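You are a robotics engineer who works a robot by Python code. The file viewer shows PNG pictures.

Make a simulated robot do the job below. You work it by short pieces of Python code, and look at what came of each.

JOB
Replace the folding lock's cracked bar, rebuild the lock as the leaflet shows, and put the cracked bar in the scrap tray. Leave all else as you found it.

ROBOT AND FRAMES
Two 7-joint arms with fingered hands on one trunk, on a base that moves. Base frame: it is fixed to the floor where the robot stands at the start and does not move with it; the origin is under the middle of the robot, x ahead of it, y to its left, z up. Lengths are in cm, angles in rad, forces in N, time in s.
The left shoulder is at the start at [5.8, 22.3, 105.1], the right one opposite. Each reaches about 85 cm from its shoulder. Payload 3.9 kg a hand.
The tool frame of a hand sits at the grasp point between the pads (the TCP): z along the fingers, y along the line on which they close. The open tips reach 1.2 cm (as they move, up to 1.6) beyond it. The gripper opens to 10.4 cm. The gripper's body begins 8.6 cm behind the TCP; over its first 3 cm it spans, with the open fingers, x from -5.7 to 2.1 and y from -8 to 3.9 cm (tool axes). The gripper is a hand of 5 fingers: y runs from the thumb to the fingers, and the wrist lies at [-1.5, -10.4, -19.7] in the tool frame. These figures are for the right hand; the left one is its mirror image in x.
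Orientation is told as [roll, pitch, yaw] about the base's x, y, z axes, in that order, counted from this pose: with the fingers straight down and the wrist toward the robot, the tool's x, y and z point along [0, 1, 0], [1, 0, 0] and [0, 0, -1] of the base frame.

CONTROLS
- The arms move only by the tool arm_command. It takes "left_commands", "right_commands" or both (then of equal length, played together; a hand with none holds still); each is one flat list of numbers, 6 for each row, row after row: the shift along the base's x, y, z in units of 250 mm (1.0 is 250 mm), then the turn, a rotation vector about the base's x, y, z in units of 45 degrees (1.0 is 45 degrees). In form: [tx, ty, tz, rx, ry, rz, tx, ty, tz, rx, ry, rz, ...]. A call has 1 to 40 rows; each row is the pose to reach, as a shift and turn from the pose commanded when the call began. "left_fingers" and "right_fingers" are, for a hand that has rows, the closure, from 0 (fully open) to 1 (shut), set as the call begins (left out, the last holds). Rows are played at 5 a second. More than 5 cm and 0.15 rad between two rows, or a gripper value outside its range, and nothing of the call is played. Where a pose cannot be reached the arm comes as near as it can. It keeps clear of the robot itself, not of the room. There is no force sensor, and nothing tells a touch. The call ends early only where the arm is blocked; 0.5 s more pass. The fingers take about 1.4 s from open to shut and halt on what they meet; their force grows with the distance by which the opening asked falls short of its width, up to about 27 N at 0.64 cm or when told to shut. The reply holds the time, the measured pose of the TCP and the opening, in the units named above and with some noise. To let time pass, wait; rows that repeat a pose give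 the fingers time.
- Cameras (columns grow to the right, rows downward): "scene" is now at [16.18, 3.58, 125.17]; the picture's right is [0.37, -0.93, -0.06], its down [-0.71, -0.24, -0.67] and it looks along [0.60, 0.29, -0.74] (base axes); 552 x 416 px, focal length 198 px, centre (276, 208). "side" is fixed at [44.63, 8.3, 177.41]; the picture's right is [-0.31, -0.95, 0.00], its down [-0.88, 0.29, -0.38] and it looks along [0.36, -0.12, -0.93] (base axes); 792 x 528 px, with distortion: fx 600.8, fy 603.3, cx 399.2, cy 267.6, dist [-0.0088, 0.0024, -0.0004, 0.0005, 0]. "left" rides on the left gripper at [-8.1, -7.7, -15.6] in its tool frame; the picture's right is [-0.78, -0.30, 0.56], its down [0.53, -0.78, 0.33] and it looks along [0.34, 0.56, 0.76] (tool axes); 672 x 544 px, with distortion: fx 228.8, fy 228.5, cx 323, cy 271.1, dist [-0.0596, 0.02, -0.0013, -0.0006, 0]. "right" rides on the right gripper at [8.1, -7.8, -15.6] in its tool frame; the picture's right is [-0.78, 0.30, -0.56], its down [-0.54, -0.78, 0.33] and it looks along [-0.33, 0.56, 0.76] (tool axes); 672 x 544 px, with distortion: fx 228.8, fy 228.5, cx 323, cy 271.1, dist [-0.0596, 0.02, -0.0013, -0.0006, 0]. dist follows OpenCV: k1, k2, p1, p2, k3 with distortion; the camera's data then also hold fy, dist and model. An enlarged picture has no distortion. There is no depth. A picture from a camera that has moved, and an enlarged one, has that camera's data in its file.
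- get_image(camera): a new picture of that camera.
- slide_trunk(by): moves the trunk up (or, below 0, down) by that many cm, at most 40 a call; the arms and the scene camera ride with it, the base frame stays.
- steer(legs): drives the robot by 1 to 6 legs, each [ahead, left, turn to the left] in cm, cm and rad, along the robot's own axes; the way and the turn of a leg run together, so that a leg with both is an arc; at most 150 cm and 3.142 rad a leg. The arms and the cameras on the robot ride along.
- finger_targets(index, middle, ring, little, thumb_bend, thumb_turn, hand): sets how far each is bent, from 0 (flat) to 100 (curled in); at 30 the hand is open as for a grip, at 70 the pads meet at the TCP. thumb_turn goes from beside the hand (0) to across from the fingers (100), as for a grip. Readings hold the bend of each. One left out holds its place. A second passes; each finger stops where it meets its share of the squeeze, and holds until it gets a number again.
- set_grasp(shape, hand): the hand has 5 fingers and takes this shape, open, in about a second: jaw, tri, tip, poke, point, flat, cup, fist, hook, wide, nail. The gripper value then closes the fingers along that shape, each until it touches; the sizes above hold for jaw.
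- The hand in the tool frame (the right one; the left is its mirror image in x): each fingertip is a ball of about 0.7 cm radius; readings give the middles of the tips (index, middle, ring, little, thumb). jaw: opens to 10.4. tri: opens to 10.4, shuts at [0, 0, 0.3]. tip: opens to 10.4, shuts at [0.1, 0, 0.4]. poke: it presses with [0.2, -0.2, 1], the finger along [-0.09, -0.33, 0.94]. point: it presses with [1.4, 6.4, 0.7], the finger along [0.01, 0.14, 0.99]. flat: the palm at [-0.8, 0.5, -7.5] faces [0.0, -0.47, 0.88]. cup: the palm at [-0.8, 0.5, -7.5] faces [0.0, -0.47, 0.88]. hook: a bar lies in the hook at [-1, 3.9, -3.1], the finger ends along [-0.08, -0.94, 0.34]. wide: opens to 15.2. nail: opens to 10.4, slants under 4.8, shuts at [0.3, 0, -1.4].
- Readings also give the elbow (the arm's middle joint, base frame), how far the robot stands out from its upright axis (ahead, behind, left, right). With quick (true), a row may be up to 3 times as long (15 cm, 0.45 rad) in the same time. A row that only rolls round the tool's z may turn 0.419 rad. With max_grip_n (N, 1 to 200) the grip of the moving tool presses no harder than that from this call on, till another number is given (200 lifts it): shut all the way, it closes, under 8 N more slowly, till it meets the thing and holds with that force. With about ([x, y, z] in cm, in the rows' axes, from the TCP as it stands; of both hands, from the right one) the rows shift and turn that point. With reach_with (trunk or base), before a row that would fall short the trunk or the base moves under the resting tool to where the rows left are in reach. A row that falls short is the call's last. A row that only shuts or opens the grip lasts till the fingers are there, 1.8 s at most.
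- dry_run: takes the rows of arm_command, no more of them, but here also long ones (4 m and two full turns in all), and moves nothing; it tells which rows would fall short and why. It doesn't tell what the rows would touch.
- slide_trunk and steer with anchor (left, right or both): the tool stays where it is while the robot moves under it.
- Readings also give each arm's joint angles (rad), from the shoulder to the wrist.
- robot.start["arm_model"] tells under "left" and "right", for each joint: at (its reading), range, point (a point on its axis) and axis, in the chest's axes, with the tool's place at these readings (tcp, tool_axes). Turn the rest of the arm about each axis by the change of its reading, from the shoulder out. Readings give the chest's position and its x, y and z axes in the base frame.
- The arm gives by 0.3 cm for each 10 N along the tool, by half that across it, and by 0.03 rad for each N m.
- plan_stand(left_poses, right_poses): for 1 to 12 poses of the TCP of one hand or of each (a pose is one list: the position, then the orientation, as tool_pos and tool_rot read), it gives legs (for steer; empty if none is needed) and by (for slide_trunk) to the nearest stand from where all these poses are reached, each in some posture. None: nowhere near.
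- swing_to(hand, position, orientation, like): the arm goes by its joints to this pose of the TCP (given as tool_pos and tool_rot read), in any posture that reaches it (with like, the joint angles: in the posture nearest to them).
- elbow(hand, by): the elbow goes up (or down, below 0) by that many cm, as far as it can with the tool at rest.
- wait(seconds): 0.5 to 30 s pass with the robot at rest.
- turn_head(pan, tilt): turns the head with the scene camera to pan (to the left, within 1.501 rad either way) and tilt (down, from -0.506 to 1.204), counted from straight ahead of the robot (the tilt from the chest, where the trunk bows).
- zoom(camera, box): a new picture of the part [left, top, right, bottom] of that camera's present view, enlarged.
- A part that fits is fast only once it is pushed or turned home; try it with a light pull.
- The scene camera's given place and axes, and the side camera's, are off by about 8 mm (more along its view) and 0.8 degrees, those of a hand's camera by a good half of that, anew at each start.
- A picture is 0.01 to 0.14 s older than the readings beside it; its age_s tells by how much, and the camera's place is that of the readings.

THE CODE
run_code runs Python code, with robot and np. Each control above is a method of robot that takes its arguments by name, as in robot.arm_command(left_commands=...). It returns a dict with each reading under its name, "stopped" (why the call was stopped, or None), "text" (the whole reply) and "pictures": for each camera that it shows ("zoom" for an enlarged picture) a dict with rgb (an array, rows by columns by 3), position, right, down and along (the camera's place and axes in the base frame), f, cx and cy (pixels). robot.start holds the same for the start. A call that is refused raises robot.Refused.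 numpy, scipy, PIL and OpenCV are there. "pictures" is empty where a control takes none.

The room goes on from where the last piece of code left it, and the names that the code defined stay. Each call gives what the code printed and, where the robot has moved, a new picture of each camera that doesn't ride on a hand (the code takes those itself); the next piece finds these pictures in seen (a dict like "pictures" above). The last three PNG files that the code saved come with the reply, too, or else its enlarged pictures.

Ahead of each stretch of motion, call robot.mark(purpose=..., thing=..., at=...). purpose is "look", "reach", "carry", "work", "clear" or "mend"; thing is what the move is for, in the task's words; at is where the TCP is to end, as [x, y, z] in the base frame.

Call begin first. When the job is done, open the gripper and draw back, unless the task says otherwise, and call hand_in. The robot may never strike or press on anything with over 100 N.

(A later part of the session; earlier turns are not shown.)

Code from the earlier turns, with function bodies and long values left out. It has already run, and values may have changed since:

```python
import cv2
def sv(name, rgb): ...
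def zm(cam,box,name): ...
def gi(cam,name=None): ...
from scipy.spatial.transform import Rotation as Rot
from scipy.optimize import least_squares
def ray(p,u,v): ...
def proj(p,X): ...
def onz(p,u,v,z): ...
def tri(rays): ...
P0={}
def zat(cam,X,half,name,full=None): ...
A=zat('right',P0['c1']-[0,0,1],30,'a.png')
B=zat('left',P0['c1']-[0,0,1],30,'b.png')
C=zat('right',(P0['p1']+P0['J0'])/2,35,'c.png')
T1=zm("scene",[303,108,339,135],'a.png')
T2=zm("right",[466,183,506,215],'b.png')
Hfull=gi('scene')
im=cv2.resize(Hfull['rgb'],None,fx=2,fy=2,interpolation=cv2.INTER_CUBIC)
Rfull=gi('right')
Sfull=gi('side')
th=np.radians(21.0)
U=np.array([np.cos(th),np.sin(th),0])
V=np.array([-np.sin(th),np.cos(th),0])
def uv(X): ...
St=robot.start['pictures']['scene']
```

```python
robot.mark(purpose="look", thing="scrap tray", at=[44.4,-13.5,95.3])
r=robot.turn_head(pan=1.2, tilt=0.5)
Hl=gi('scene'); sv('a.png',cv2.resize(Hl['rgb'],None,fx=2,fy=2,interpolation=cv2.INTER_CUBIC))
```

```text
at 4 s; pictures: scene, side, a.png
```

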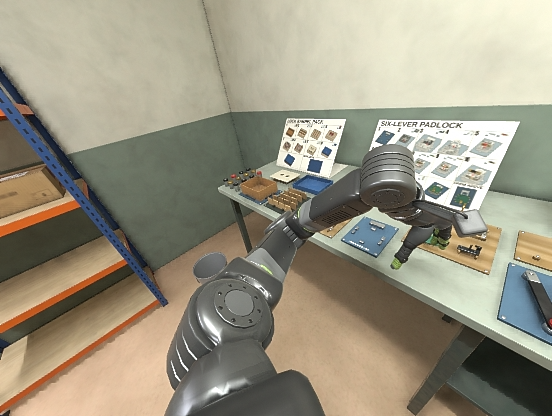

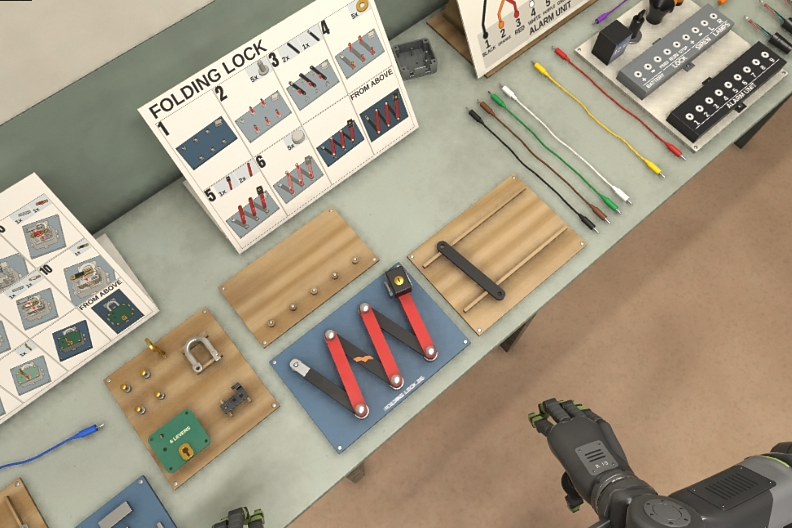

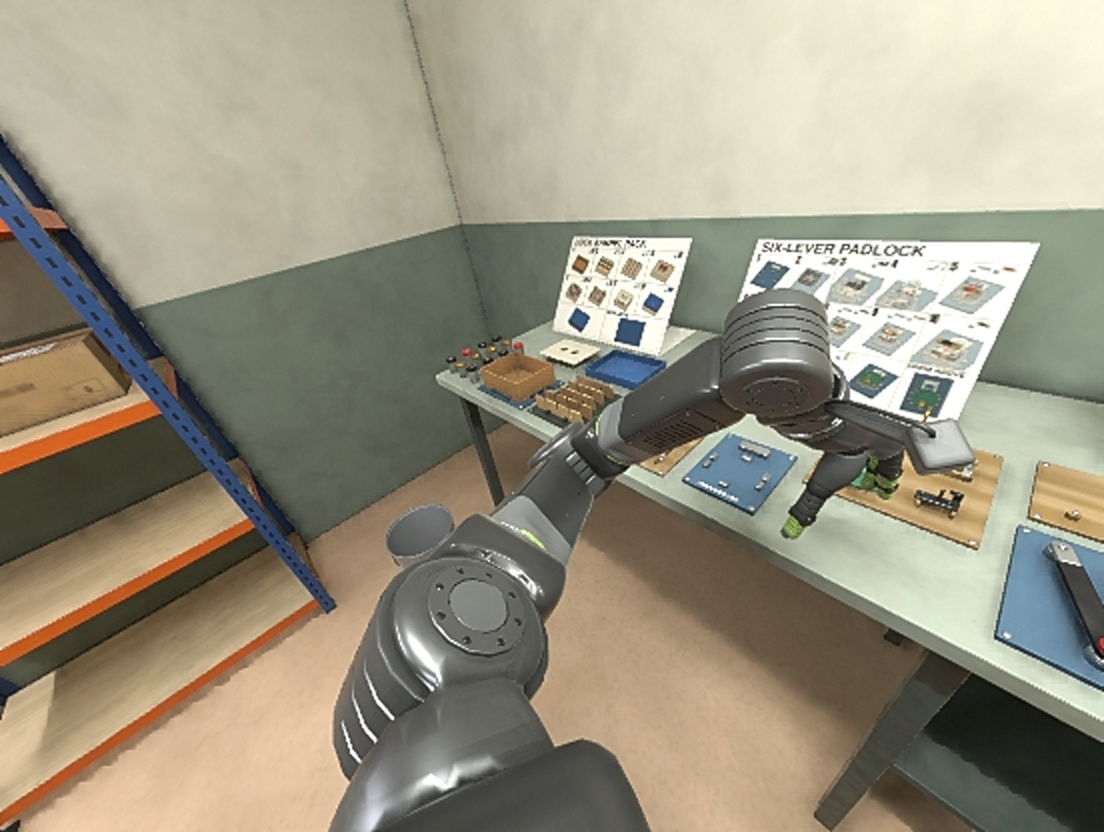

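```python
AM=robot.start['arm_model']
R_REF=np.array([[0,1,0],[1,0,0],[0,0,-1.]]).T
def rpy2R(rpy): return Rot.from_euler('xyz',rpy).as_matrix()@R_REF
def R2rpy(R): return Rot.from_matrix(R@R_REF.T).as_euler('xyz')
def fk(side,q,joints=False):
    m=AM[side]; R=np.eye(3); t=np.zeros(3); pts=[]
    for i in range(7):
        a=np.array(m['axis'][i]); a/=np.linalg.norm(a); p=np.array(m['point'][i])
        pts.append(R@p+t)
        Ri=Rot.from_rotvec(a*(q[i]-m['at'][i])).as_matrix()
        t=R@(p-Ri@p)+t; R=R@Ri
    X=R@np.array(m['tcp'])+t; Rt=R@np.array(m['tool_axes']).T
    return (X,Rt,pts) if joints else (X,Rt)
def ik(side,X,Rt,q0,w=0.05):
    rg=np.array(AM[side]['range']); mid=rg.mean(1); hw=(rg[:,1]-rg[:,0])/2
    def f(q):
        x,R=fk(side,q)
        return np.r_[x-X, 30*Rot.from_matrix(R@Rt.T).as_rotvec(), w*((q-mid)/hw)**3*5]
    s=least_squares(f,np.clip(q0,rg[:,0]+1e-3,rg[:,1]-1e-3),bounds=(rg[:,0],rg[:,1]))
    q=s.x; return q,np.linalg.norm(s.fun[:6]),np.min(np.minimum(q-rg[:,0],rg[:,1]-q))
Cp=np.array(r['chest position']); Ca=np.array(r['chest axes']).T
print(Ca@fk('right',r['right_joint angles'])[0]+Cp)
def test(side,bu,bv,hd,dz,pts,q0):
    # robot at bench coords (bu,bv), heading hd relative to the bench normal
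    out=[];q=np.array(q0)
    for (u,v,z,yaw) in pts:
        d=Rot.from_euler('z',-hd).apply([u-bu,v-bv,z-dz]); R=rpy2R([0,0,np.radians(yaw)-hd])
        q,e,mg=ik(side,Ca.T@(d-Cp),Ca.T@R,q)
        el=Ca@fk(side,q,True)[2][3]+Cp
        out.append((round(e,2),round(mg,2),np.round(q,2),np.round(el+[0,0,dz],0)))
    return out
ptsR=[(59.5,-13.4,84,45),(59.5,-13.4,84,75),(72,-16.8,84,75),(66,-18.6,83,106),(86,-15,82,75),(66,-42,83,90),(66,-52,83,90),(66,-52,93,90)]
for bu,bv,hd,dz in [(20,-20,0,0),(20,-20,0,10),(20,-12,0,5),(24,-20,0,5),(22,-28,0.35,5)]:
    print(bu,bv,hd,dz)
    for o in test('right',bu,bv,hd,dz,ptsR,r['right_joint angles']): print('  ',o)
```

```text
[ 44.344 -13.512  95.316]
20 -20 0 0
   (np.float64(0.0), np.float64(0.39), array([ 1.85,  0.34, -1.72,  2.12, -2.13,  1.1 , -1.97]), array([ 37., -32., 108.]))
   (np.float64(0.0), np.float64(0.23), array([ 1.85,  0.42, -1.73,  2.  , -1.75,  0.8 , -2.77]), array([ 36., -34., 108.]))
   (np.float64(4.25), np.float64(0.0), array([ 1.95,  0.41, -1.9 ,  1.74, -1.57,  0.65, -3.  ]), array([ 36., -34., 111.]))
   (np.float64(1.74), np.float64(0.0), array([ 2.35,  0.1 , -2.57,  1.63, -2.86, -0.65, -1.79]), array([ 34., -24., 122.]))
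   (np.float64(4.58), np.float64(0.0), array([ 2.01, -0.02, -2.57,  0.88, -2.86, -0.7 , -1.4 ]), array([ 38., -21., 112.]))
   (np.float64(14.61), np.float64(0.0), array([ 2.13,  0.76, -2.57,  1.68, -2.86, -0.59, -2.14]), array([ 29., -44., 113.]))
   (np.float64(15.03), np.float64(0.0), array([ 1.6 ,  0.5 , -2.57,  0.03, -2.86, -1.99, -1.95]), array([ 35., -37.,  99.]))
   (np.float64(16.27), np.float64(0.0), array([ 1.8 ,  0.48, -2.57,  0.05, -2.86, -2.01, -1.78]), array([ 35., -37., 105.]))
20 -20 0 10
   (np.float64(0.0), np.float64(0.42), array([ 1.57,  0.34, -1.79,  2.06, -2.44,  1.08, -1.97]), array([ 37., -31., 109.]))
   (np.float64(0.0), np.float64(0.39), array([ 1.79,  0.34, -2.01,  1.94, -2.01,  0.56, -2.62]), array([ 37., -32., 116.]))
   (np.float64(3.31), np.float64(0.0), array([ 1.94,  0.28, -2.23,  1.65, -1.57,  0.31, -3.  ]), array([ 37., -30., 120.]))
   (np.float64(2.46), np.float64(0.0), array([ 2.09,  0.11, -2.57,  1.58, -2.86, -0.49, -1.95]), array([ 37., -25., 125.]))
   (np.float64(4.29), np.float64(0.0), array([ 1.79, -0.05, -2.57,  0.76, -2.86, -0.63, -1.51]), array([ 38., -20., 115.]))
   (np.float64(10.69), np.float64(0.0), array([ 1.94,  0.79, -2.57,  1.69, -2.86, -0.41, -2.33]), array([ 29., -45., 118.]))
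   (np.float64(13.48), np.float64(0.0), array([ 1.74,  0.81, -2.57,  1.06, -2.86, -1.1 , -2.34]), array([ 29., -45., 113.]))
   (np.float64(15.03), np.float64(0.0), array([ 1.6 ,  0.5 , -2.57,  0.03, -2.86, -1.99, -1.95]), array([ 35., -37., 109.]))
20 -12 0 5
   (np.float64(0.0), np.float64(0.26), array([ 1.64,  0.63, -1.71,  2.25, -2.29,  1.08, -2.12]), array([ 33., -40., 107.]))
   (np.float64(0.0), np.float64(0.08), array([ 1.8 ,  0.65, -1.86,  2.11, -1.8 ,  0.69, -2.92]), array([ 33., -41., 111.]))
   (np.float64(5.21), np.float64(0.0), array([ 2.14,  0.45, -2.35,  1.85, -1.57,  0.26, -3.  ]), array([ 34., -35., 120.]))
   (np.float64(10.54), np.float64(0.0), array([ 2.24,  0.36, -2.57,  2.06, -1.95,  0.  , -3.  ]), array([ 34., -33., 124.]))
   (np.float64(4.47), np.float64(0.0), array([ 1.92,  0.13, -2.57,  0.91, -2.86, -0.7 , -1.57]), array([ 38., -25., 114.]))
   (np.float64(15.36), np.float64(0.0), array([ 1.85,  0.8 , -2.57,  1.13, -2.86, -1.12, -2.24]), array([ 29., -45., 111.]))
   (np.float64(11.46), np.float64(0.0), array([ 1.49,  0.64, -2.57,  0.03, -2.86, -1.93, -2.14]), array([ 31., -41., 102.]))
   (np.float64(13.6), np.float64(0.0), array([ 1.67,  0.64, -2.57,  0.03, -2.86, -2.01, -2.  ]), array([ 33., -41., 106.]))
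24 -20 0 5
   (np.float64(0.0), np.float64(0.3), array([ 1.72,  0.31, -1.78,  2.22, -2.35,  1.18, -1.83]), array([ 38., -31., 109.]))
   (np.float64(0.0), np.float64(0.4), array([ 1.83,  0.38, -1.88,  2.11, -2.02,  0.73, -2.51]), array([ 37., -33., 112.]))
   (np.float64(1.83), np.float64(0.0), array([ 1.96,  0.39, -2.06,  1.79, -1.57,  0.49, -3.  ]), array([ 36., -33., 116.]))
   (np.float64(0.97), np.float64(0.0), array([ 2.28,  0.11, -2.57,  1.76, -2.86, -0.47, -1.86]), array([ 35., -25., 125.]))
   (np.float64(3.27), np.float64(0.0), array([ 2.  , -0.  , -2.57,  1.07, -2.86, -0.53, -1.45]), array([ 38., -21., 117.]))
   (np.float64(13.42), np.float64(0.0), array([ 2.05,  0.88, -2.57,  1.97, -2.86, -0.19, -2.34]), array([ 27., -47., 115.]))
   (np.float64(17.37), np.float64(0.0), array([ 1.83,  0.9 , -2.57,  1.19, -2.86, -1.12, -2.33]), array([ 27., -47., 110.]))
   (np.float64(18.7), np.float64(0.0), array([ 1.66,  0.51, -2.57,  0.03, -2.86, -2.01, -1.89]), array([ 35., -37., 106.]))
22 -28 0.35 5
   (np.float64(0.0), np.float64(0.29), array([ 1.76,  0.43, -1.82,  2.22, -2.37,  1.29, -1.6 ]), array([ 36., -34., 110.]))
   (np.float64(0.0), np.float64(0.36), array([ 1.71,  0.57, -1.76,  2.16, -2.18,  0.93, -2.31]), array([ 34., -38., 109.]))
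   (np.float64(0.0), np.float64(0.13), array([ 1.74,  0.71, -1.78,  1.85, -1.79,  0.74, -2.87]), array([ 32., -42., 110.]))
   (np.float64(4.94), np.float64(0.0), array([ 2.28,  0.41, -2.57,  2.06, -1.67,  0.05, -3.  ]), array([ 33., -34., 124.]))
   (np.float64(5.3), np.float64(0.0), array([ 1.88,  0.5 , -2.09,  1.45, -1.57,  0.47, -3.  ]), array([ 35., -37., 113.]))
   (np.float64(8.89), np.float64(0.0), array([ 2.3 ,  1.24, -2.57,  2.37, -2.01,  0.56, -3.  ]), array([ 17., -53., 115.]))
   (np.float64(15.36), np.float64(0.0), array([ 2.26,  1.41, -2.57,  2.41, -2.15,  0.72, -3.  ]), array([ 12., -55., 112.]))
   (np.float64(17.09), np.float64(0.0), array([ 2.79,  1.42, -2.57,  2.51, -1.67,  1.05, -3.  ]), array([ 10., -55., 114.]))
at 4 s; pictures: none, as the robot has not moved
```

```python
ptsL=[(59.5,-13.4,84,-45),(72,-23.8,84,-45),(86,-15,82,-45),(66,-18.6,83,-74),(66,-15,84,-106),(66,-22,84,-106),(66,-42,83,-90),(66,-52,83,-90),(66,-52,93,-90)]
for bu,bv,hd,dz in [(22,-28,0,0),(22,-28,0,8),(22,-22,-0.36,0),(22,-22,-0.36,8),(22,-32,-0.2,4)]:
    print(bu,bv,hd,dz)
    for o in test('left',bu,bv,hd,dz,ptsL,r['left_joint angles']): print('  ',float(o[0]),float(o[1]),o[2],o[3])
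q0=np.array(r['right_joint angles']); q0[4]+=np.pi; q0[5]*=-1; q0[6]+=np.pi
for bu,bv,hd,dz in [(22,-20,0,0),(22,-28,0.35,0)]:
    print('R flipped',bu,bv,hd,dz)
    for o in test('right',bu,bv,hd,dz,ptsR,q0): print('  ',float(o[0]),float(o[1]),o[2],o[3])
```

```text
22 -28 0 0
   0.0 0.07 [ 1.39  1.14 -1.24  2.44  1.17 -1.12  0.54] [ 21.  51. 100.]
   0.0 0.58 [ 1.54  0.65 -1.36  1.93  1.14 -1.13  0.52] [ 33.  41. 100.]
   0.0 0.92 [ 1.45  0.58 -1.18  1.33  1.35 -1.09 -0.12] [33. 39. 98.]
   0.0 0.49 [ 1.4   0.86 -1.23  2.02  1.53 -1.1  -0.2 ] [28. 46. 98.]
   0.0 0.67 [ 1.47  0.83 -1.25  1.79  1.94 -1.34 -0.95] [29. 45. 99.]
   0.0 0.72 [ 1.49  0.66 -1.27  1.77  1.86 -1.29 -0.81] [32. 41. 99.]
   0.0 0.56 [ 1.53  0.16 -1.39  1.57  1.5  -1.09 -0.22] [38. 25. 99.]
   0.0 0.26 [ 1.59 -0.14 -1.44  1.24  1.52 -1.03 -0.23] [ 38.  16. 100.]
   0.0 0.25 [ 1.81 -0.15 -1.4   1.21  1.71 -1.11 -0.22] [ 38.  15. 107.]
22 -28 0 8
   0.0 0.13 [ 1.01  1.1  -1.15  2.39  0.9  -1.05  0.49] [ 19.  51. 103.]
   0.0 0.62 [ 1.28  0.63 -1.3   1.89  0.95 -1.08  0.46] [ 31.  40. 101.]
   0.0 0.94 [ 1.27  0.54 -1.1   1.27  1.24 -1.   -0.2 ] [ 32.  38. 101.]
   0.0 0.55 [ 1.16  0.83 -1.19  1.97  1.37 -1.03 -0.28] [ 26.  45. 101.]
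   0.0 0.74 [ 1.28  0.81 -1.23  1.75  1.81 -1.26 -1.05] [ 28.  45. 103.]
   0.0 0.78 [ 1.3   0.64 -1.27  1.73  1.73 -1.22 -0.9 ] [ 31.  40. 102.]
   0.0 0.55 [ 1.35  0.15 -1.39  1.52  1.35 -1.04 -0.3 ] [ 36.  25. 101.]
   0.0 0.25 [ 1.4  -0.15 -1.46  1.19  1.39 -0.97 -0.31] [ 36.  15. 103.]
   0.0 0.26 [ 1.63 -0.14 -1.44  1.25  1.56 -1.04 -0.22] [ 38.  16. 110.]
22 -22 -0.36 0
   4.34 0.0 [ 0.49  1.05 -0.18  2.51  1.14 -1.54  0.53] [13. 51. 90.]
   0.0 0.34 [ 1.51  0.99 -1.35  2.18  1.03 -1.2   0.81] [ 25.  49. 101.]
   0.0 0.82 [ 1.33  1.05 -1.12  1.7   1.27 -1.05  0.19] [22. 50. 99.]
   0.0 0.23 [ 1.24  1.22 -1.09  2.29  1.39 -1.04  0.1 ] [ 17.  52. 100.]
   0.0 0.42 [ 1.23  1.24 -1.02  2.09  1.88 -1.21 -0.74] [ 17.  53. 100.]
   0.0 0.47 [ 1.36  1.03 -1.15  2.05  1.77 -1.18 -0.56] [23. 49. 99.]
   0.0 0.74 [ 1.5   0.46 -1.33  1.77  1.34 -1.09  0.07] [35. 35. 98.]
   0.0 0.56 [ 1.55  0.16 -1.38  1.43  1.34 -1.06  0.03] [38. 25. 99.]
   0.0 0.55 [ 1.76  0.15 -1.36  1.4   1.53 -1.14  0.05] [ 38.  25. 106.]
22 -22 -0.36 8
   2.72 0.0 [ 0.05  0.83 -0.08  2.51  0.77 -1.43  0.31] [ 5. 46. 91.]
   0.0 0.38 [ 1.2   0.96 -1.25  2.13  0.8  -1.13  0.78] [ 24.  48. 103.]
   0.0 0.87 [ 1.09  1.   -1.02  1.64  1.15 -0.94  0.15] [ 22.  49. 102.]
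   0.0 0.29 [ 0.92  1.17 -1.02  2.23  1.18 -0.93  0.05] [ 16.  52. 103.]
   0.0 0.47 [ 0.95  1.19 -0.96  2.04  1.74 -1.11 -0.84] [ 16.  52. 104.]
   0.0 0.51 [ 1.12  1.   -1.12  2.    1.62 -1.1  -0.66] [ 22.  49. 103.]
   0.0 0.79 [ 1.28  0.44 -1.3   1.72  1.18 -1.04 -0.01] [ 33.  35. 100.]
   0.0 0.55 [ 1.37  0.14 -1.37  1.38  1.2  -0.99 -0.03] [ 36.  25. 101.]
   0.0 0.56 [ 1.59  0.16 -1.38  1.43  1.38 -1.07  0.04] [ 38.  26. 109.]
22 -32 -0.2 4
   0.59 0.0 [ 0.14  1.8  -0.34  2.51  1.04 -0.59  0.59] [  8.  54. 116.]
   0.0 0.39 [ 1.27  1.05 -1.2   2.12  1.06 -1.08  0.5 ] [ 22.  50. 102.]
   0.0 0.99 [ 1.21  0.96 -1.03  1.52  1.36 -1.01 -0.14] [ 24.  48. 100.]
   0.0 0.35 [ 1.    1.26 -0.95  2.16  1.53 -0.99 -0.31] [ 15.  53. 102.]
   0.0 0.58 [ 1.14  1.22 -1.03  1.94  1.94 -1.28 -1.07] [ 17.  52. 103.]
   0.0 0.56 [ 1.25  1.06 -1.13  1.95  1.84 -1.23 -0.88] [ 22.  50. 101.]
   0.0 0.67 [ 1.37  0.53 -1.31  1.84  1.37 -1.08 -0.14] [33. 37. 99.]
   0.0 0.64 [ 1.43  0.24 -1.37  1.59  1.32 -1.05 -0.08] [ 37.  28. 100.]
   0.0 0.64 [ 1.66  0.24 -1.36  1.6   1.52 -1.12 -0.03] [ 38.  28. 107.]
R flipped 22 -20 0 0
   0.0 0.33 [ 1.71  0.34 -1.59  2.18  0.95 -1.26  1.15] [ 37. -32. 104.]
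   0.0 0.44 [ 1.56  0.42 -1.43  2.07  1.24 -1.1   0.36] [ 36. -34. 100.]
   0.0 0.83 [ 1.51  0.43 -1.31  1.66  1.46 -1.11 -0.14] [ 36. -34.  99.]
   0.0 0.77 [ 1.48  0.46 -1.3   1.69  1.76 -1.24 -0.7 ] [ 35. -35.  98.]
   0.0 0.48 [ 1.54  0.07 -1.21  0.81  1.59 -1.16 -0.7 ] [ 38. -23.  99.]
   0.0 0.66 [ 1.32  1.09 -1.11  1.85  1.91 -1.28 -0.9 ] [ 21. -51.  99.]
   0.0 0.61 [ 1.28  1.24 -1.06  1.7   2.03 -1.4  -1.18] [ 17. -53. 100.]
   0.0 0.46 [ 1.65  1.24 -1.22  1.67  2.15 -1.54 -1.07] [ 18. -53. 105.]
R flipped 22 -28 0.35 0
   0.0 0.27 [ 1.79  0.45 -1.67  2.24  0.92 -1.37  1.46] [ 36. -35. 106.]
   0.0 0.33 [ 1.58  0.58 -1.45  2.18  1.09 -1.16  0.69] [ 34. -39. 101.]
   0.0 0.65 [ 1.49  0.7  -1.29  1.86  1.31 -1.1   0.18] [ 31. -42.  99.]
   0.0 0.62 [ 1.43  0.73 -1.25  1.9   1.64 -1.15 -0.42] [ 30. -43.  98.]
   0.0 0.88 [ 1.46  0.48 -1.16  1.2   1.44 -1.12 -0.34] [ 35. -36.  98.]
   0.0 0.34 [ 0.45  1.45 -0.29  2.17  1.86 -1.1  -0.67] [  9. -55. 101.]
   0.0 0.46 [ 1.35  1.77 -1.32  2.06  2.15 -1.07 -1.11] [  2. -55. 107.]
   0.0 0.48 [ 1.45  1.75 -1.06  2.03  2.23 -1.35 -0.93] [  2. -55. 107.]
at 4 s; pictures: none, as the robot has not moved
```

```python
def circ(c,rad,n=72):
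    a=np.linspace(0,2*np.pi,n); return np.array(c)+np.stack([rad*np.cos(a),rad*np.sin(a),0*a],1)
def draw(p,curves,name,scale=1,pts=(),cols=None):
    im=np.ascontiguousarray(cv2.resize(p['rgb'],None,fx=scale,fy=scale,interpolation=cv2.INTER_CUBIC))
    cols=cols or [(0,255,0),(255,255,0),(0,255,255),(255,0,255)]
    for i,c in enumerate(curves):
        q=(proj(p,c)+0.0)*scale
        cv2.polylines(im,[np.round((q-0.5)*16).astype(np.int32)],False,cols[i%len(cols)],1,cv2.LINE_AA,4)
    for i,X in enumerate(pts):
        q=proj(p,X)[0]*scale-0.5
        cv2.drawMarker(im,(int(round(q[0])),int(round(q[1]))),cols[i%len(cols)],cv2.MARKER_CROSS,11,1)
    sv(name,im)
def fitstack(p,groups,x0,zfix):
    # groups: list of (pixels, r0, z0); coaxial horizontal circles; the first one's z is fixed
    n=len(groups)
    def f(x):
        out=[]
        for i,(px,r0,z0) in enumerate(groups):
            z=zfix if i==0 else x[2+n+i-1]
            for u,v in px: out.append(np.linalg.norm(onz(p,u,v,z)[:2]-x[:2])-x[2+i])
            out.append(0.3*(x[2+i]-r0))
        return out
    s=least_squares(f,np.r_[x0[:2],[g[1] for g in groups],[zfix+g[2] for g in groups[1:]]])
    return s.x[:2],s.x[2:2+n],np.r_[0,s.x[2+n:]-zfix],np.abs(s.fun).max()
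g=[([(228,385),(245,420),(280,452),(330,473),(380,479),(420,463),(435,440)],1.2,0),
   ([(224,308),(236,345),(270,382),(320,407),(370,414),(415,403),(441,378),(440,350)],1.2,1.2),
   ([(250,330),(280,370),(325,395),(370,401),(410,390)],1.0,1.2),
   ([(246,288),(270,327),(310,353),(360,365),(400,360)],1.0,1.95),
   ([(243,245),(258,282),(290,311),(330,329),(375,336),(405,330),(250,218)],1.0,2.45),
   ([(267,250),(285,283),(320,308),(365,319),(398,312),(413,293)],0.8,2.45)]
c,rr,zz,e=fitstack(A,g,P0['c1'],81.2); print(c,rr,zz,e)
cv_=[circ([*c,81.2+z],q) for q,z in zip(rr,zz)]+[circ([*c,81.2+zz[-1]+0.75],rr[-1]),circ([*c,81.2+zz[-1]+0.9],rr[-1]-0.15)]
draw(A,cv_,'a.png',1.5)
```

```text
[60.362  8.747] [1.149 1.163 0.933 0.964 0.989 0.758] [0.    1.14  1.11  1.746 2.27  2.303] 0.049598823121464575
at 4 s; pictures: a.png
```

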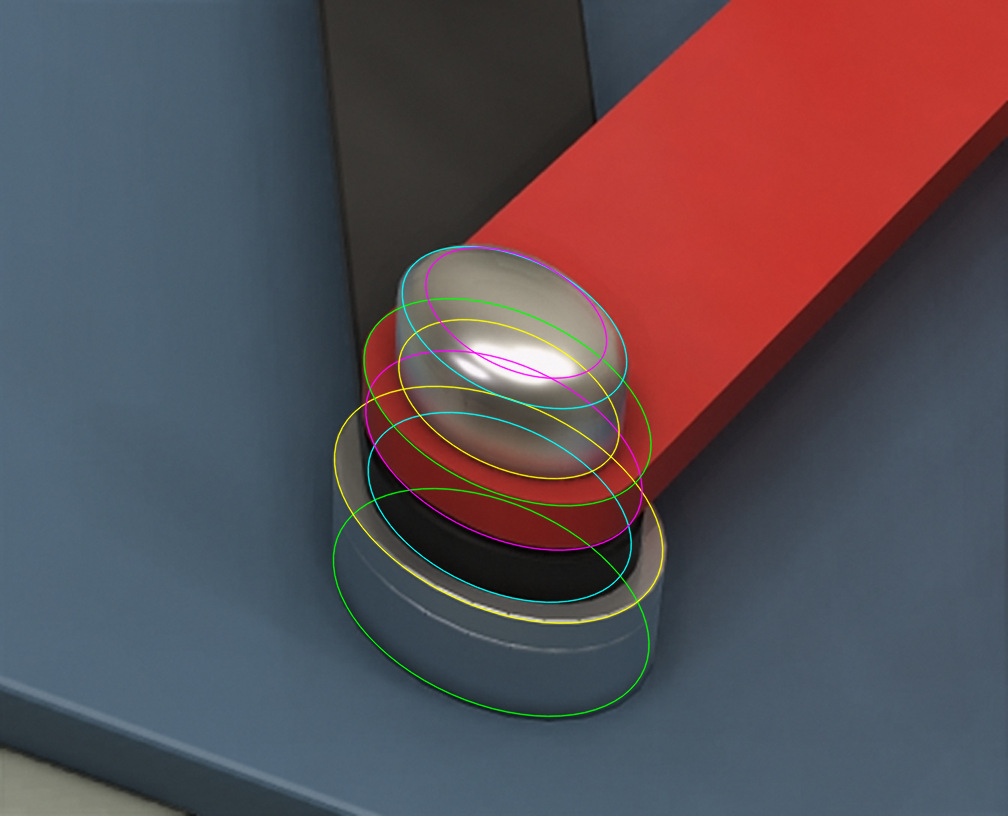

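```python
def B(u,v,z): return U*u+V*v+np.array([0,0,z])
robot.mark(purpose="reach", thing="folding lock", at=[68,18,94.7])
r=robot.steer(legs=[[29.3,-21.4,0.227]])
print(r['text'])
r=robot.turn_head(pan=0.2, tilt=0.8)
print(uv([*r['robot x, y, heading'][:2],0]), uv(r['left_tool_pos']), uv(r['right_tool_pos']))
```

```text
t: 6.2
left_tool_pos: [68.46, 17.39, 94.59]
left_tool_rot: [-0.002, 0.003, 0.224]
left_grip_width: 10.35
left_shape: jaw
left_bend: [30.0, 30.0, 30.0, 30.0, 30.0, 97.0]
left_fingertips: [[-0.65, 5.82, 0.32], [1.14, 5.9, 0.46], [2.82, 5.96, 0.0], [4.33, 5.67, -1.91], [0.04, -5.95, 0.25]]
left_joint angles: [1.087, 0.899, -0.368, 2.285, 1.045, -1.96, 0.829]
left_elbow: [43.76, 33.44, 93.96]
right_tool_pos: [77.63, -21.28, 95.07]
right_tool_rot: [0.0, 0.003, 0.223]
right_grip_width: 10.36
right_shape: jaw
right_bend: [30.0, 30.0, 30.0, 30.0, 30.0, 97.0]
right_fingertips: [[0.6, 5.85, 0.29], [-1.1, 5.98, 0.42], [-2.78, 5.87, -0.07], [-4.29, 5.76, -1.98], [0.05, -5.89, 0.29]]
right_joint angles: [1.557, 0.691, -0.979, 2.253, -2.068, 1.929, -1.862]
right_elbow: [71.69, -51.89, 101.27]
trunk travel left (down, up): [-17.5, 21.6]
robot x, y, heading: [31.27, -18.09, 0.226]
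stands out: [52.2, 42.3, 55.5, 49.5]
chest position: [33.17, -17.6, 105.61]
chest axes: [[0.9613, 0.2178, -0.1686], [-0.221, 0.9753, -0.0003], [0.1644, 0.0376, 0.9857]]
head pan, tilt: [1.201, 0.501]
[ 22.72  -28.098   0.   ] [70.113 -8.297 94.61 ] [ 64.798 -47.593  95.32 ]
at 8 s; pictures: scene, side
```

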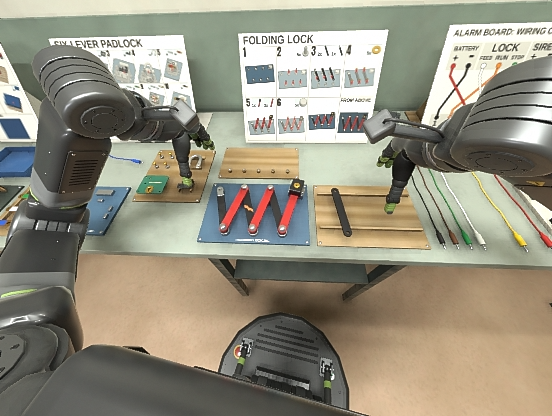

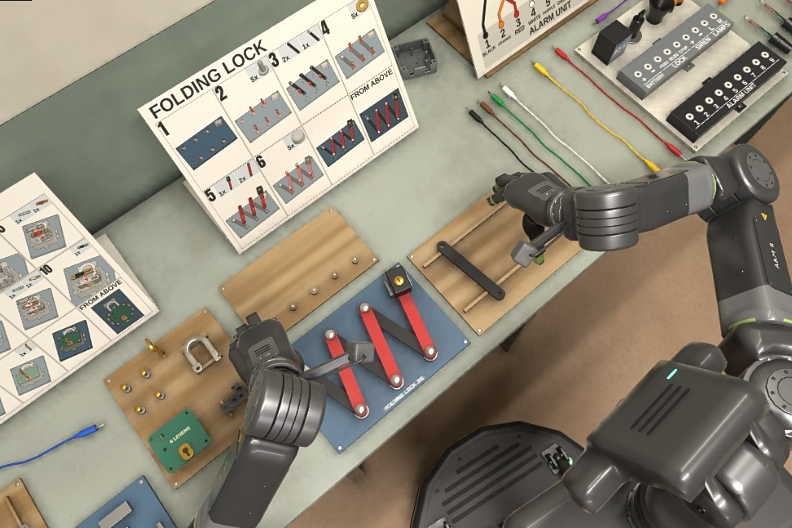

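```python
def rd(n=4):
    rs=[robot.get_image(camera='left') for _ in range(1)]
    return rs[-1]
rr_=robot.get_image(camera='left'); print([k for k in rr_.keys()])
ps=[robot.get_image(camera='left') for _ in range(5)]
for q in ps: print(q.get('t'),q.get('left_tool_pos'),q.get('left_tool_rot'),q['pictures']['left']['position'],q['pictures']['left']['along'])
gi('left','a.png'); gi('right','b.png');
```

```text
['stopped', 'text', 'taken', 'pictures']
None None None [ 62.66   7.91 110.17] [ 0.467  0.447 -0.763]
None None None [ 62.66   7.91 110.17] [ 0.467  0.447 -0.763]
None None None [ 62.66   7.91 110.17] [ 0.467  0.447 -0.763]
None None None [ 62.66   7.91 110.17] [ 0.467  0.447 -0.763]
None None None [ 62.66   7.91 110.17] [ 0.467  0.447 -0.763]
at 8 s; pictures: a.png, b.png
```

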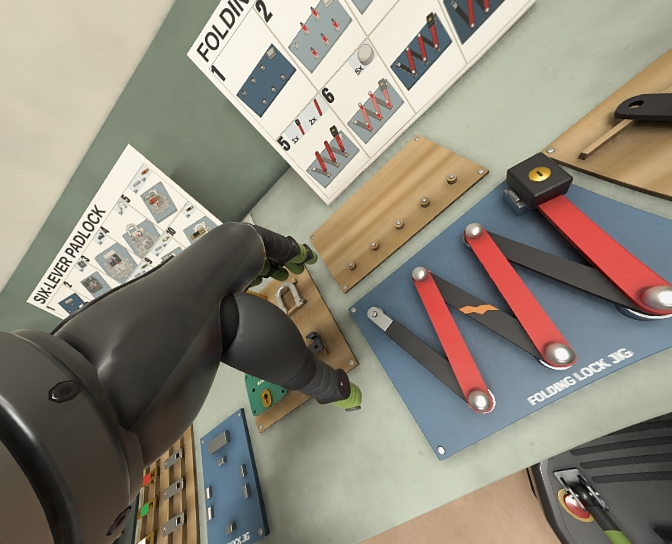

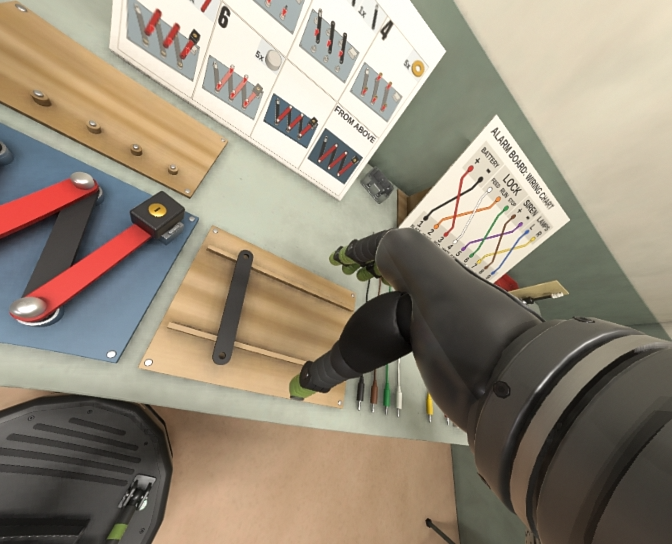

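```python
import time
def rect(p,c,half,res=0.02,hv=None):
    hv=hv or half
    a=np.arange(-half,half+1e-6,res); b=np.arange(-hv,hv+1e-6,res)
    uu,vv=np.meshgrid(-a,-b,indexing='ij')   # rows: u down from far, cols: v from left
    X=np.array(c)+uu[...,None]*U+vv[...,None]*V
    q=proj(p,X.reshape(-1,3)).reshape(*uu.shape,2).astype(np.float32)-0.5
    return cv2.remap(p['rgb'],q[...,0],q[...,1],cv2.INTER_CUBIC),X
def zoomon(cam,full,X,size):
    # an enlarged picture that covers +-size cm round X
    pts=np.array(X)+np.array([[a,b,c] for a in (-size,size) for b in (-size,size) for c in (-0.3,0.3)])
    if np.min((pts-full['position'])@full['along'])<2: return None
    d=(np.array(X)-full['position']); 
    if d@full['along']/np.linalg.norm(d)<0.45: return None
    q=proj(full,pts); H,W=full['rgb'].shape[:2]; c=proj(full,X)[0]
    if not(4<c[0]<W-4 and 4<c[1]<H-4): return None
    hw=max(np.abs(q[:,0]-c[0]).max(), np.abs(q[:,1]-c[1]).max()*W/H, W/12); hh=hw*H/W
    u=min(max(c[0],hw),W-hw); v=min(max(c[1],hh),H-hh)
    return robot.zoom(camera=cam,box=[float(max(u-hw,0)),float(max(v-hh,0)),float(min(u+hw,W)),float(min(v+hh,H))])['pictures']['zoom']
F={k:P0[k].copy() for k in ['sNL','sNR','sFL','bNL']}
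for k,px in {'bNR':(375,260),'bFR':(331,212),'bFL':(224,288),'rFL':(412,258),'rNL':(478,331),'rNR':(582,243),'rFR':(514,178)}.items():
    F[k]=onz(Sfull,*px,81.3)+(P0['bNL']-onz(Sfull,270.5,342,81.3))*[1,1,0]
for k in F: print(k,uv(F[k]))
def grab(cam,names=None,size=1.8):
    full=gi(cam); out={'cam':cam,'full':full,'z':{}}
    for k in (names or F):
        z=zoomon(cam,full,F[k],size)
        if z is not None: out['z'][k]=z
    return out
t0=time.time()
VW={'L1':grab('left'),'R1':grab('right'),'S1':grab('side'),'H1':grab('scene')}
print(time.time()-t0)
rows=[]
for n,vw in VW.items():
    row=[]
    for k in F:
        im=rect(vw['z'][k],F[k],1.8,0.03)[0] if k in vw['z'] else np.zeros((121,121,3),np.uint8)
        row.append(im)
    rows.append(np.hstack(row))
sv('a.png',np.vstack(rows))
```

```text
sNL [57.55  -7.48  81.412]
sNR [ 57.532 -33.349  82.006]
sFL [75.002 -7.232 81.447]
bNL [78.795 -7.847 81.253]
bNR [ 79.455 -30.21   81.3  ]
bFR [ 91.733 -29.804  81.3  ]
bFL [91.578 -7.006 81.3  ]
rFL [ 75.71 -35.44  81.3 ]
rNL [ 58.741 -35.641  81.3  ]
rNR [ 59.15  -60.457  81.3  ]
rFR [ 76.213 -60.094  81.3  ]
37.76679849624634
at 8 s; pictures: a.png
```

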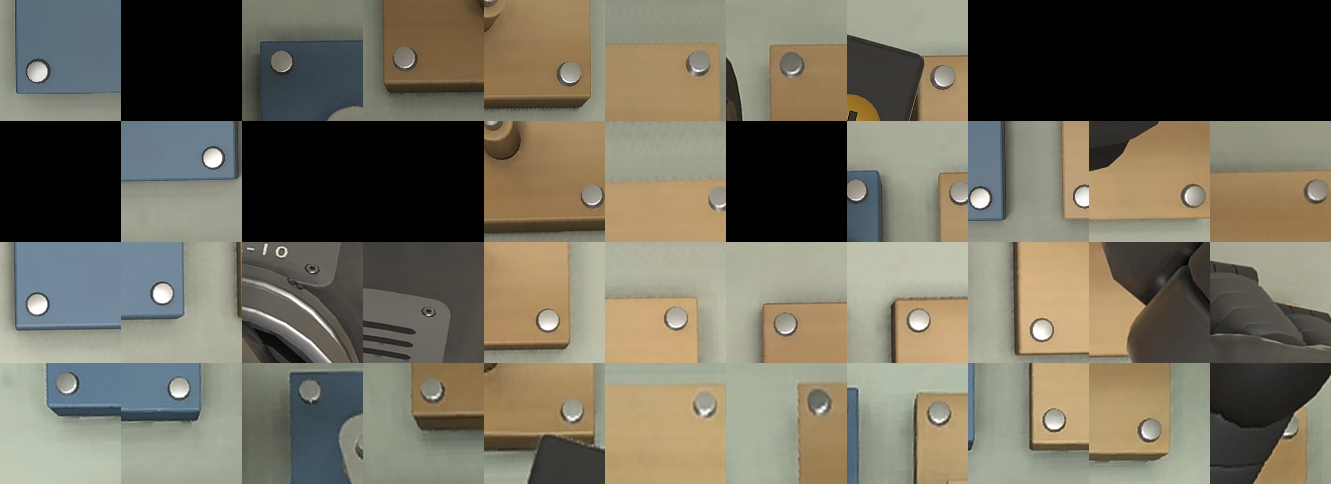

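```python
from scipy.ndimage import map_coordinates, gaussian_filter
def sample(p,X):
    q=proj(p,X.reshape(-1,3))-0.5
    im=p.get('_f')
    if im is None: im=p['_f']=cv2.GaussianBlur(p['rgb'].astype(np.float32),(0,0),1.0)
    return np.stack([map_coordinates(im[...,c],[q[:,1],q[:,0]],order=1,mode='nearest') for c in range(3)],-1).reshape(*X.shape[:-1],3)
def hough(p,c,rad,search,res=0.02):
    im,X=rect(p,c,search+rad+0.2,res); g=cv2.GaussianBlur(im.astype(np.float32),(0,0),1.5)
    gx=cv2.Sobel(g,cv2.CV_32F,1,0); gy=cv2.Sobel(g,cv2.CV_32F,0,1)
    n=im.shape[0]; m=int(search/res); c0=n//2; sc=np.zeros((2*m+1,2*m+1))
    for a in np.linspace(0,2*np.pi,48,endpoint=False):
        dx,dy=np.cos(a),np.sin(a); G=np.sqrt(np.linalg.norm(gx*dx+gy*dy,axis=2))
        ox,oy=int(round(rad/res*dx)),int(round(rad/res*dy))
        sc+=G[c0-m+oy:c0+m+1+oy,c0-m+ox:c0+m+1+ox]
    i,j=np.unravel_index(sc.argmax(),sc.shape)
    return X[c0-m+i,c0-m+j]
def screw(p,c,search=1.0):
    c=hough(p,c,0.35,search)
    for it in range(2):
        ang=np.linspace(0,2*np.pi,60,endpoint=False); rs=np.arange(0.2,0.6,0.005)
        D=np.stack([np.cos(ang),np.sin(ang),0*ang],1)
        col=sample(p,c+D[:,None,:]*rs[None,:,None])
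        bg=col[:,rs>0.48][:,:15].mean(1); df=np.linalg.norm(col-bg[:,None],axis=2)
        P=[]
        for i in range(len(ang)):
            thr=min(22,0.5*df[i,(rs>0.28)&(rs<0.45)].max()); j=np.where((df[i]>thr)&(rs<0.48))[0]
            if len(j) and thr>6: P.append(c+D[i]*rs[j[-1]])
        P=np.array(P)
        if len(P)<20: return None
        s=least_squares(lambda x:np.linalg.norm(P[:,:2]-x[:2],axis=1)-x[2],[c[0],c[1],0.37],loss='cauchy',f_scale=0.015)
        c=np.array([s.x[0],s.x[1],c[2]])
    return c,s.x[2],float(np.median(np.abs(s.fun)))
def measure(vw,names,corr=None,search=1.0,show=None):
    tiles=[]; vw.setdefault('obs',{})
    for k in names:
        if k not in vw['z']: continue
        p=vw['z'][k]; pc=corr(vw['cam'],p) if corr else p
        s=screw(pc,F[k],search)
        if s is None: continue
        c,rad,e=s; ok=0.33<rad<0.43 and e<0.02
        px=proj(pc,c)[0]; 
        if ok: vw['obs'][k]=((px[0]-p['cx'])/p['f'],(px[1]-p['cy'])/p['f'])
        im=np.ascontiguousarray(rect(pc,c,0.6,0.01)[0]); cv2.circle(im,(60,60),int(rad*100),(0,255,0) if ok else (255,0,0),1)
        cv2.putText(im,f"{k} {rad:.2f}",(2,11),0,0.38,(255,255,255),1); tiles.append(im)
    return tiles
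def sheet(tiles,name,n=10):
    tiles=list(tiles)
    while len(tiles)%n: tiles.append(np.zeros_like(tiles[0]))
    sv(name,np.vstack([np.hstack(tiles[i:i+n]) for i in range(0,len(tiles),n)]))
T=[]
T+=measure(VW['L1'],['sNL','sFL','bNL','bNR','bFR','bFL','rFL'],search=1.1)
T+=measure(VW['R1'],['sNR','bNR','bFR','rFL','rNL','rNR','rFR'],search=1.8)
T+=measure(VW['S1'],['sNL','sNR','bNR','bFR','bFL','rFL','rNL'],search=1.1)
T+=measure(VW['H1'],['sNL','sNR','sFL','bNL','bNR','bFR','bFL','rFL','rNL','rNR'],search=1.3)
sheet(T,'a.png')
```

```text
at 8 s; pictures: a.png
```

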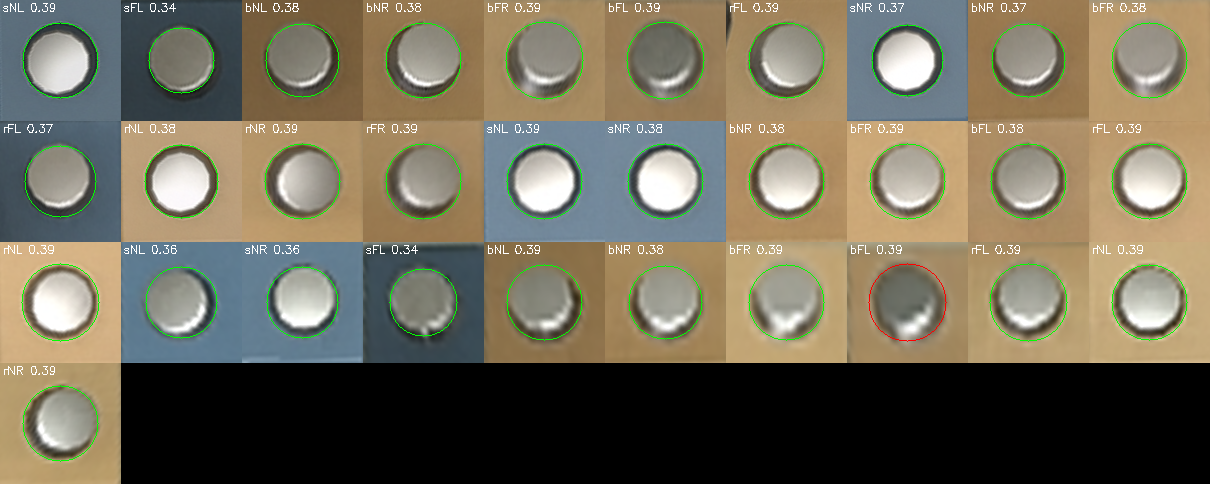

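```python
VW['R1']['z']['sFR']=VW['R1']['z']['rFL']; VW['R1']['obs']['sFR']=VW['R1']['obs'].pop('rFL')
F['sFR']=B(75.0,-33.2,81.5)
ST={'r':r}
def pose(side,r=None):
    r=r or ST['r']; return np.array(r[side+'_tool_pos'],float), rpy2R(r[side+'_tool_rot'])
CMD={s:pose(s) for s in ('left','right')}
def RB(yaw,tu=0,tv=0):
    # yaw in degrees from the bench normal; then tilts about the bench's u and v axes
    return Rot.from_rotvec(np.radians(tu)*U+np.radians(tv)*V).as_matrix()@rpy2R([0,0,th+np.radians(yaw)])
def path(p0,R0,wps,step=3.0,rstep=0.12,blend=3.0,minrows=2,ease=True):
    P=[np.array(p0,float)]+[np.array(w[0],float) for w in wps]
    Rs=[R0]
    for w in wps: Rs.append(Rs[-1] if len(w)<2 or w[1] is None else w[1])
    Rv=[Rot.from_matrix(R@R0.T).as_rotvec() for R in Rs]
    k=step/rstep
    Q=[np.r_[p-P[0],k*v] for p,v in zip(P,Rv)]
    pts=[Q[0]]
    for i in range(1,len(Q)-1):
        a,b,c=Q[i-1],Q[i],Q[i+1]; la,lc=np.linalg.norm(b-a),np.linalg.norm(c-b)
        if la<1e-6 or lc<1e-6: pts.append(b); continue
        s=b+(a-b)*min(blend/la,0.5); e=b+(c-b)*min(blend/lc,0.5)
        for t in np.linspace(0,1,9): pts.append((1-t)**2*s+2*t*(1-t)*b+t*t*e)
    pts.append(Q[-1]); pts=np.array(pts)
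    dl=np.maximum(np.linalg.norm(np.diff(pts[:,:3],axis=0),axis=1),np.linalg.norm(np.diff(pts[:,3:],axis=0),axis=1))
    L=np.r_[0,np.cumsum(dl+1e-9)]
    n=max(minrows,int(np.ceil(L[-1]/step+(2 if ease and L[-1]>2*step else 0))))
    w=np.ones(n)
    if ease and n>=4: w[0]=w[-1]=0.3; w[1]=w[-2]=0.72
    s=np.cumsum(w)/w.sum()*L[-1]
    out=np.stack([np.interp(s,L,pts[:,j]) for j in range(6)],1)
    out[:,3:]/=k
    return out
def flat(rows): return [float(x) for x in np.c_[rows[:,:3]/25.0,rows[:,3:]/(np.pi/4)].ravel()]
def resample(rows,n):
    z=np.vstack([np.zeros(6),rows]); t=np.linspace(0,1,len(z)); tt=np.linspace(0,1,n+1)[1:]
    return np.stack([np.interp(tt,t,z[:,j]) for j in range(6)],1)
def report(side,r=None):
    r=r or ST['r']; p,R=pose(side,r); e=uv(p-CMD[side][0]); er=Rot.from_matrix(R@CMD[side][1].T).as_rotvec()
    print(side,'t',r['t'],'uvz',uv(p),'yaw %.1f'%np.degrees(R2rpy(R)[2]-th),'err',e,er,'w',r[side+'_grip_width'],'stop',r['stopped'])
def go(left=None,right=None,lf=None,rf=None,dry=False,grip=None,quiet=False,**kw):
    rows={}
    for s,w in (('left',left),('right',right)):
        if w is not None: rows[s]=w if isinstance(w,np.ndarray) else path(*CMD[s],w,**kw)
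    n=max(len(x) for x in rows.values())
    rows={s:(x if len(x)==n else resample(x,n)) for s,x in rows.items()}
    a={s+'_commands':flat(x) for s,x in rows.items()}
    if dry:
        r=robot.dry_run(**a); print(n,'rows:',r['text']); return r
    if lf is not None: a['left_fingers']=float(lf)
    if rf is not None: a['right_fingers']=float(rf)
    if grip is not None: a['max_grip_n']=grip
    r=robot.arm_command(**a); ST['r']=r
    for s,x in rows.items():
        CMD[s]=(CMD[s][0]+x[-1,:3], Rot.from_rotvec(x[-1,3:]).as_matrix()@CMD[s][1])
        if not quiet: report(s)
    if r['stopped']: print(r['text'])
    return r
def tips(side,r=None):
    r=r or ST['r']; p,R=pose(side,r); return np.array(r[side+'_fingertips'])@R.T+p
def shape(s,side='left'):
    r=robot.set_grasp(shape=s,hand=side); ST['r']=r; print(r[side+'_fingertips'],r[side+'_bend'],r[side+'_grip_width']); return r
go(left=[(B(66,-10.5,93),RB(-55)),(B(59.5,-13.4,88),RB(-106)),(B(59.5,-13.4,84),None)],dry=True)
robot.mark(purpose="reach", thing="cap", at=[float(x) for x in B(59.5,-13.4,84.3)])
shape('tip')
go(left=[(B(65.5,-10.5,93),RB(-55))],lf=0.7)
print(ST['r']['text'])
VW['L2']=grab('left'); VW['L2']['r']=ST['r']; sv('a.png',VW['L2']['full']['rgb'])
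```

```text
18 rows: every row is in reach
left fingertips at the last pose, as now bent (base frame): [[60.2, 2.9, 83.9], [61.9, 3.0, 83.8], [63.6, 3.0, 84.2], [65.1, 3.4, 86.1], [59.8, 14.6, 84.0]]
[[-0.16, 5.77, 0.23], [0.97, -0.31, -4.63], [2.49, -0.66, -5.31], [3.61, -0.88, -5.71], [0.04, -5.95, 0.25]] [31.0, 92.0, 93.0, 93.0, 30.0, 97.0] 10.33
left t 11.7 uvz [ 65.359 -10.414  93.15 ] yaw -55.1 err [-0.141  0.086  0.15 ] [ 0.     0.002 -0.002] w 2.86 stop None
t: 11.7
left_tool_pos: [64.75, 13.7, 93.15]
left_tool_rot: [-0.001, 0.002, -0.595]
left_grip_width: 2.86
left_shape: tip
left_bend: [57.0, 93.0, 95.0, 96.0, 59.0, 100.0]
left_fingertips: [[0.01, 2.27, 0.4], [0.87, -0.4, -4.67], [2.45, -0.69, -5.49], [3.53, -0.72, -6.13], [0.08, -2.31, 0.31]]
left_joint angles: [0.941, 1.087, -0.293, 2.26, 1.546, -1.557, 0.12]
left_elbow: [37.64, 35.77, 95.08]
right_tool_pos: [77.55, -21.2, 95.33]
right_tool_rot: [0.0, 0.002, 0.223]
right_grip_width: 10.36
right_shape: jaw
right_bend: [30.0, 30.0, 30.0, 30.0, 30.0, 97.0]
right_fingertips: [[0.6, 5.85, 0.29], [-1.1, 5.98, 0.42], [-2.78, 5.87, -0.07], [-4.29, 5.76, -1.98], [0.05, -5.89, 0.29]]
right_joint angles: [1.555, 0.691, -0.979, 2.253, -2.068, 1.927, -1.861]
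right_elbow: [71.69, -51.89, 101.27]
left joints allow a turn about the tool's z of: [3.316, -2.967]
trunk travel left (down, up): [-17.5, 21.6]
robot x, y, heading: [31.28, -18.09, 0.226]
stands out: [52.1, 42.4, 59.1, 49.4]
chest position: [33.21, -17.49, 105.6]
chest axes: [[0.9615, 0.2178, -0.1675], [-0.221, 0.9753, -0.0007], [0.1632, 0.0377, 0.9859]]
head pan, tilt: [0.199, 0.798]
at 12 s; pictures: scene, side, a.png
```

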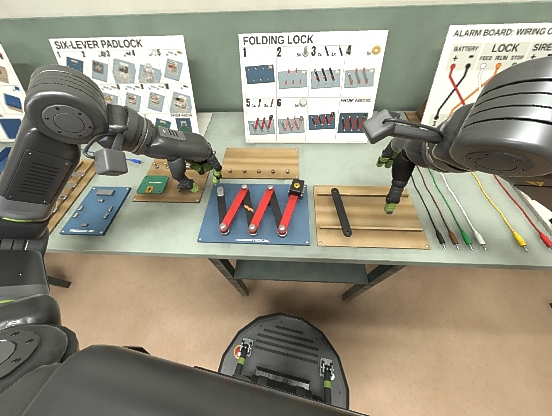

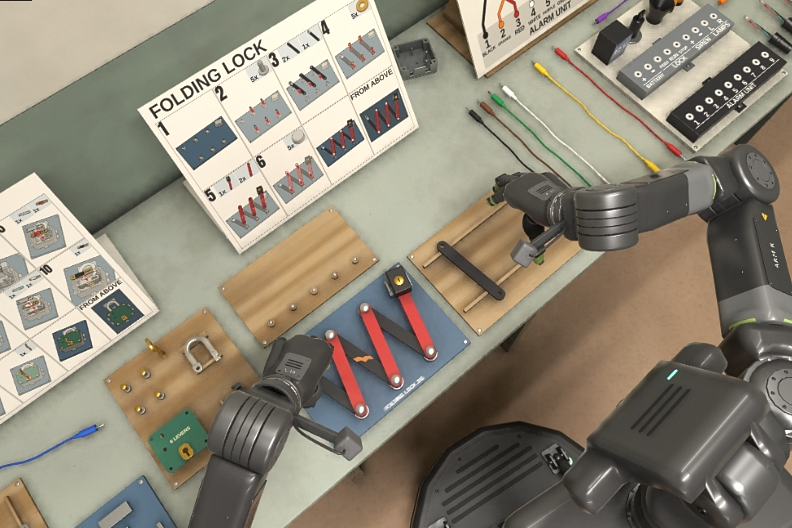

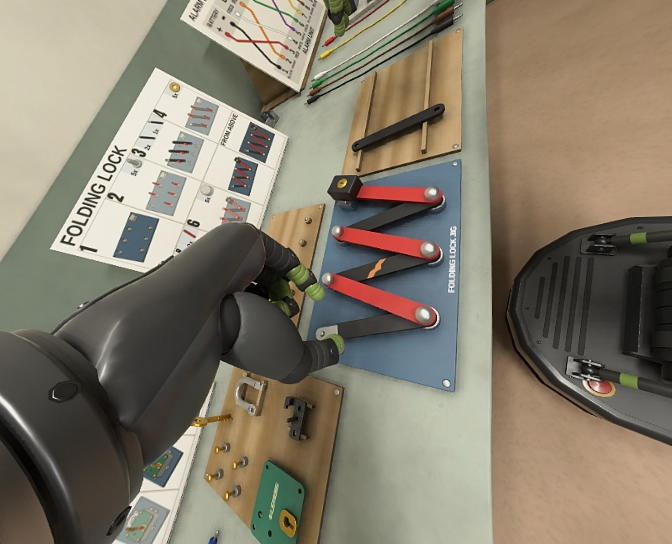

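```python
go(left=[(B(59.5,-13.3,87.6),RB(-105))])
print(ST['r']['left_fingertips'],ST['r']['left_joint angles'],ST['r']['left_elbow'])
VW['L3']=grab('left'); VW['L3']['r']=ST['r']; sv('a.png',VW['L3']['full']['rgb'])
Z=zm('left',[270,255,400,385],'b.png')
Z2=zat('scene',B(59.5,-13.3,86),40,'c.png')
```

```text
left t 14.1 uvz [ 59.436 -13.314  87.7  ] yaw -105.1 err [-0.064 -0.014  0.1  ] [-0.002 -0.001 -0.001] w 2.86 stop None
[[0.01, 2.27, 0.4], [0.87, -0.4, -4.67], [2.45, -0.69, -5.49], [3.53, -0.72, -6.13], [0.08, -2.31, 0.31]] [0.848, 0.953, -0.37, 2.203, 1.834, -1.662, -0.637] [39.55, 33.64, 91.17]
at 14 s; pictures: scene, side, a.png, b.png, c.png
```

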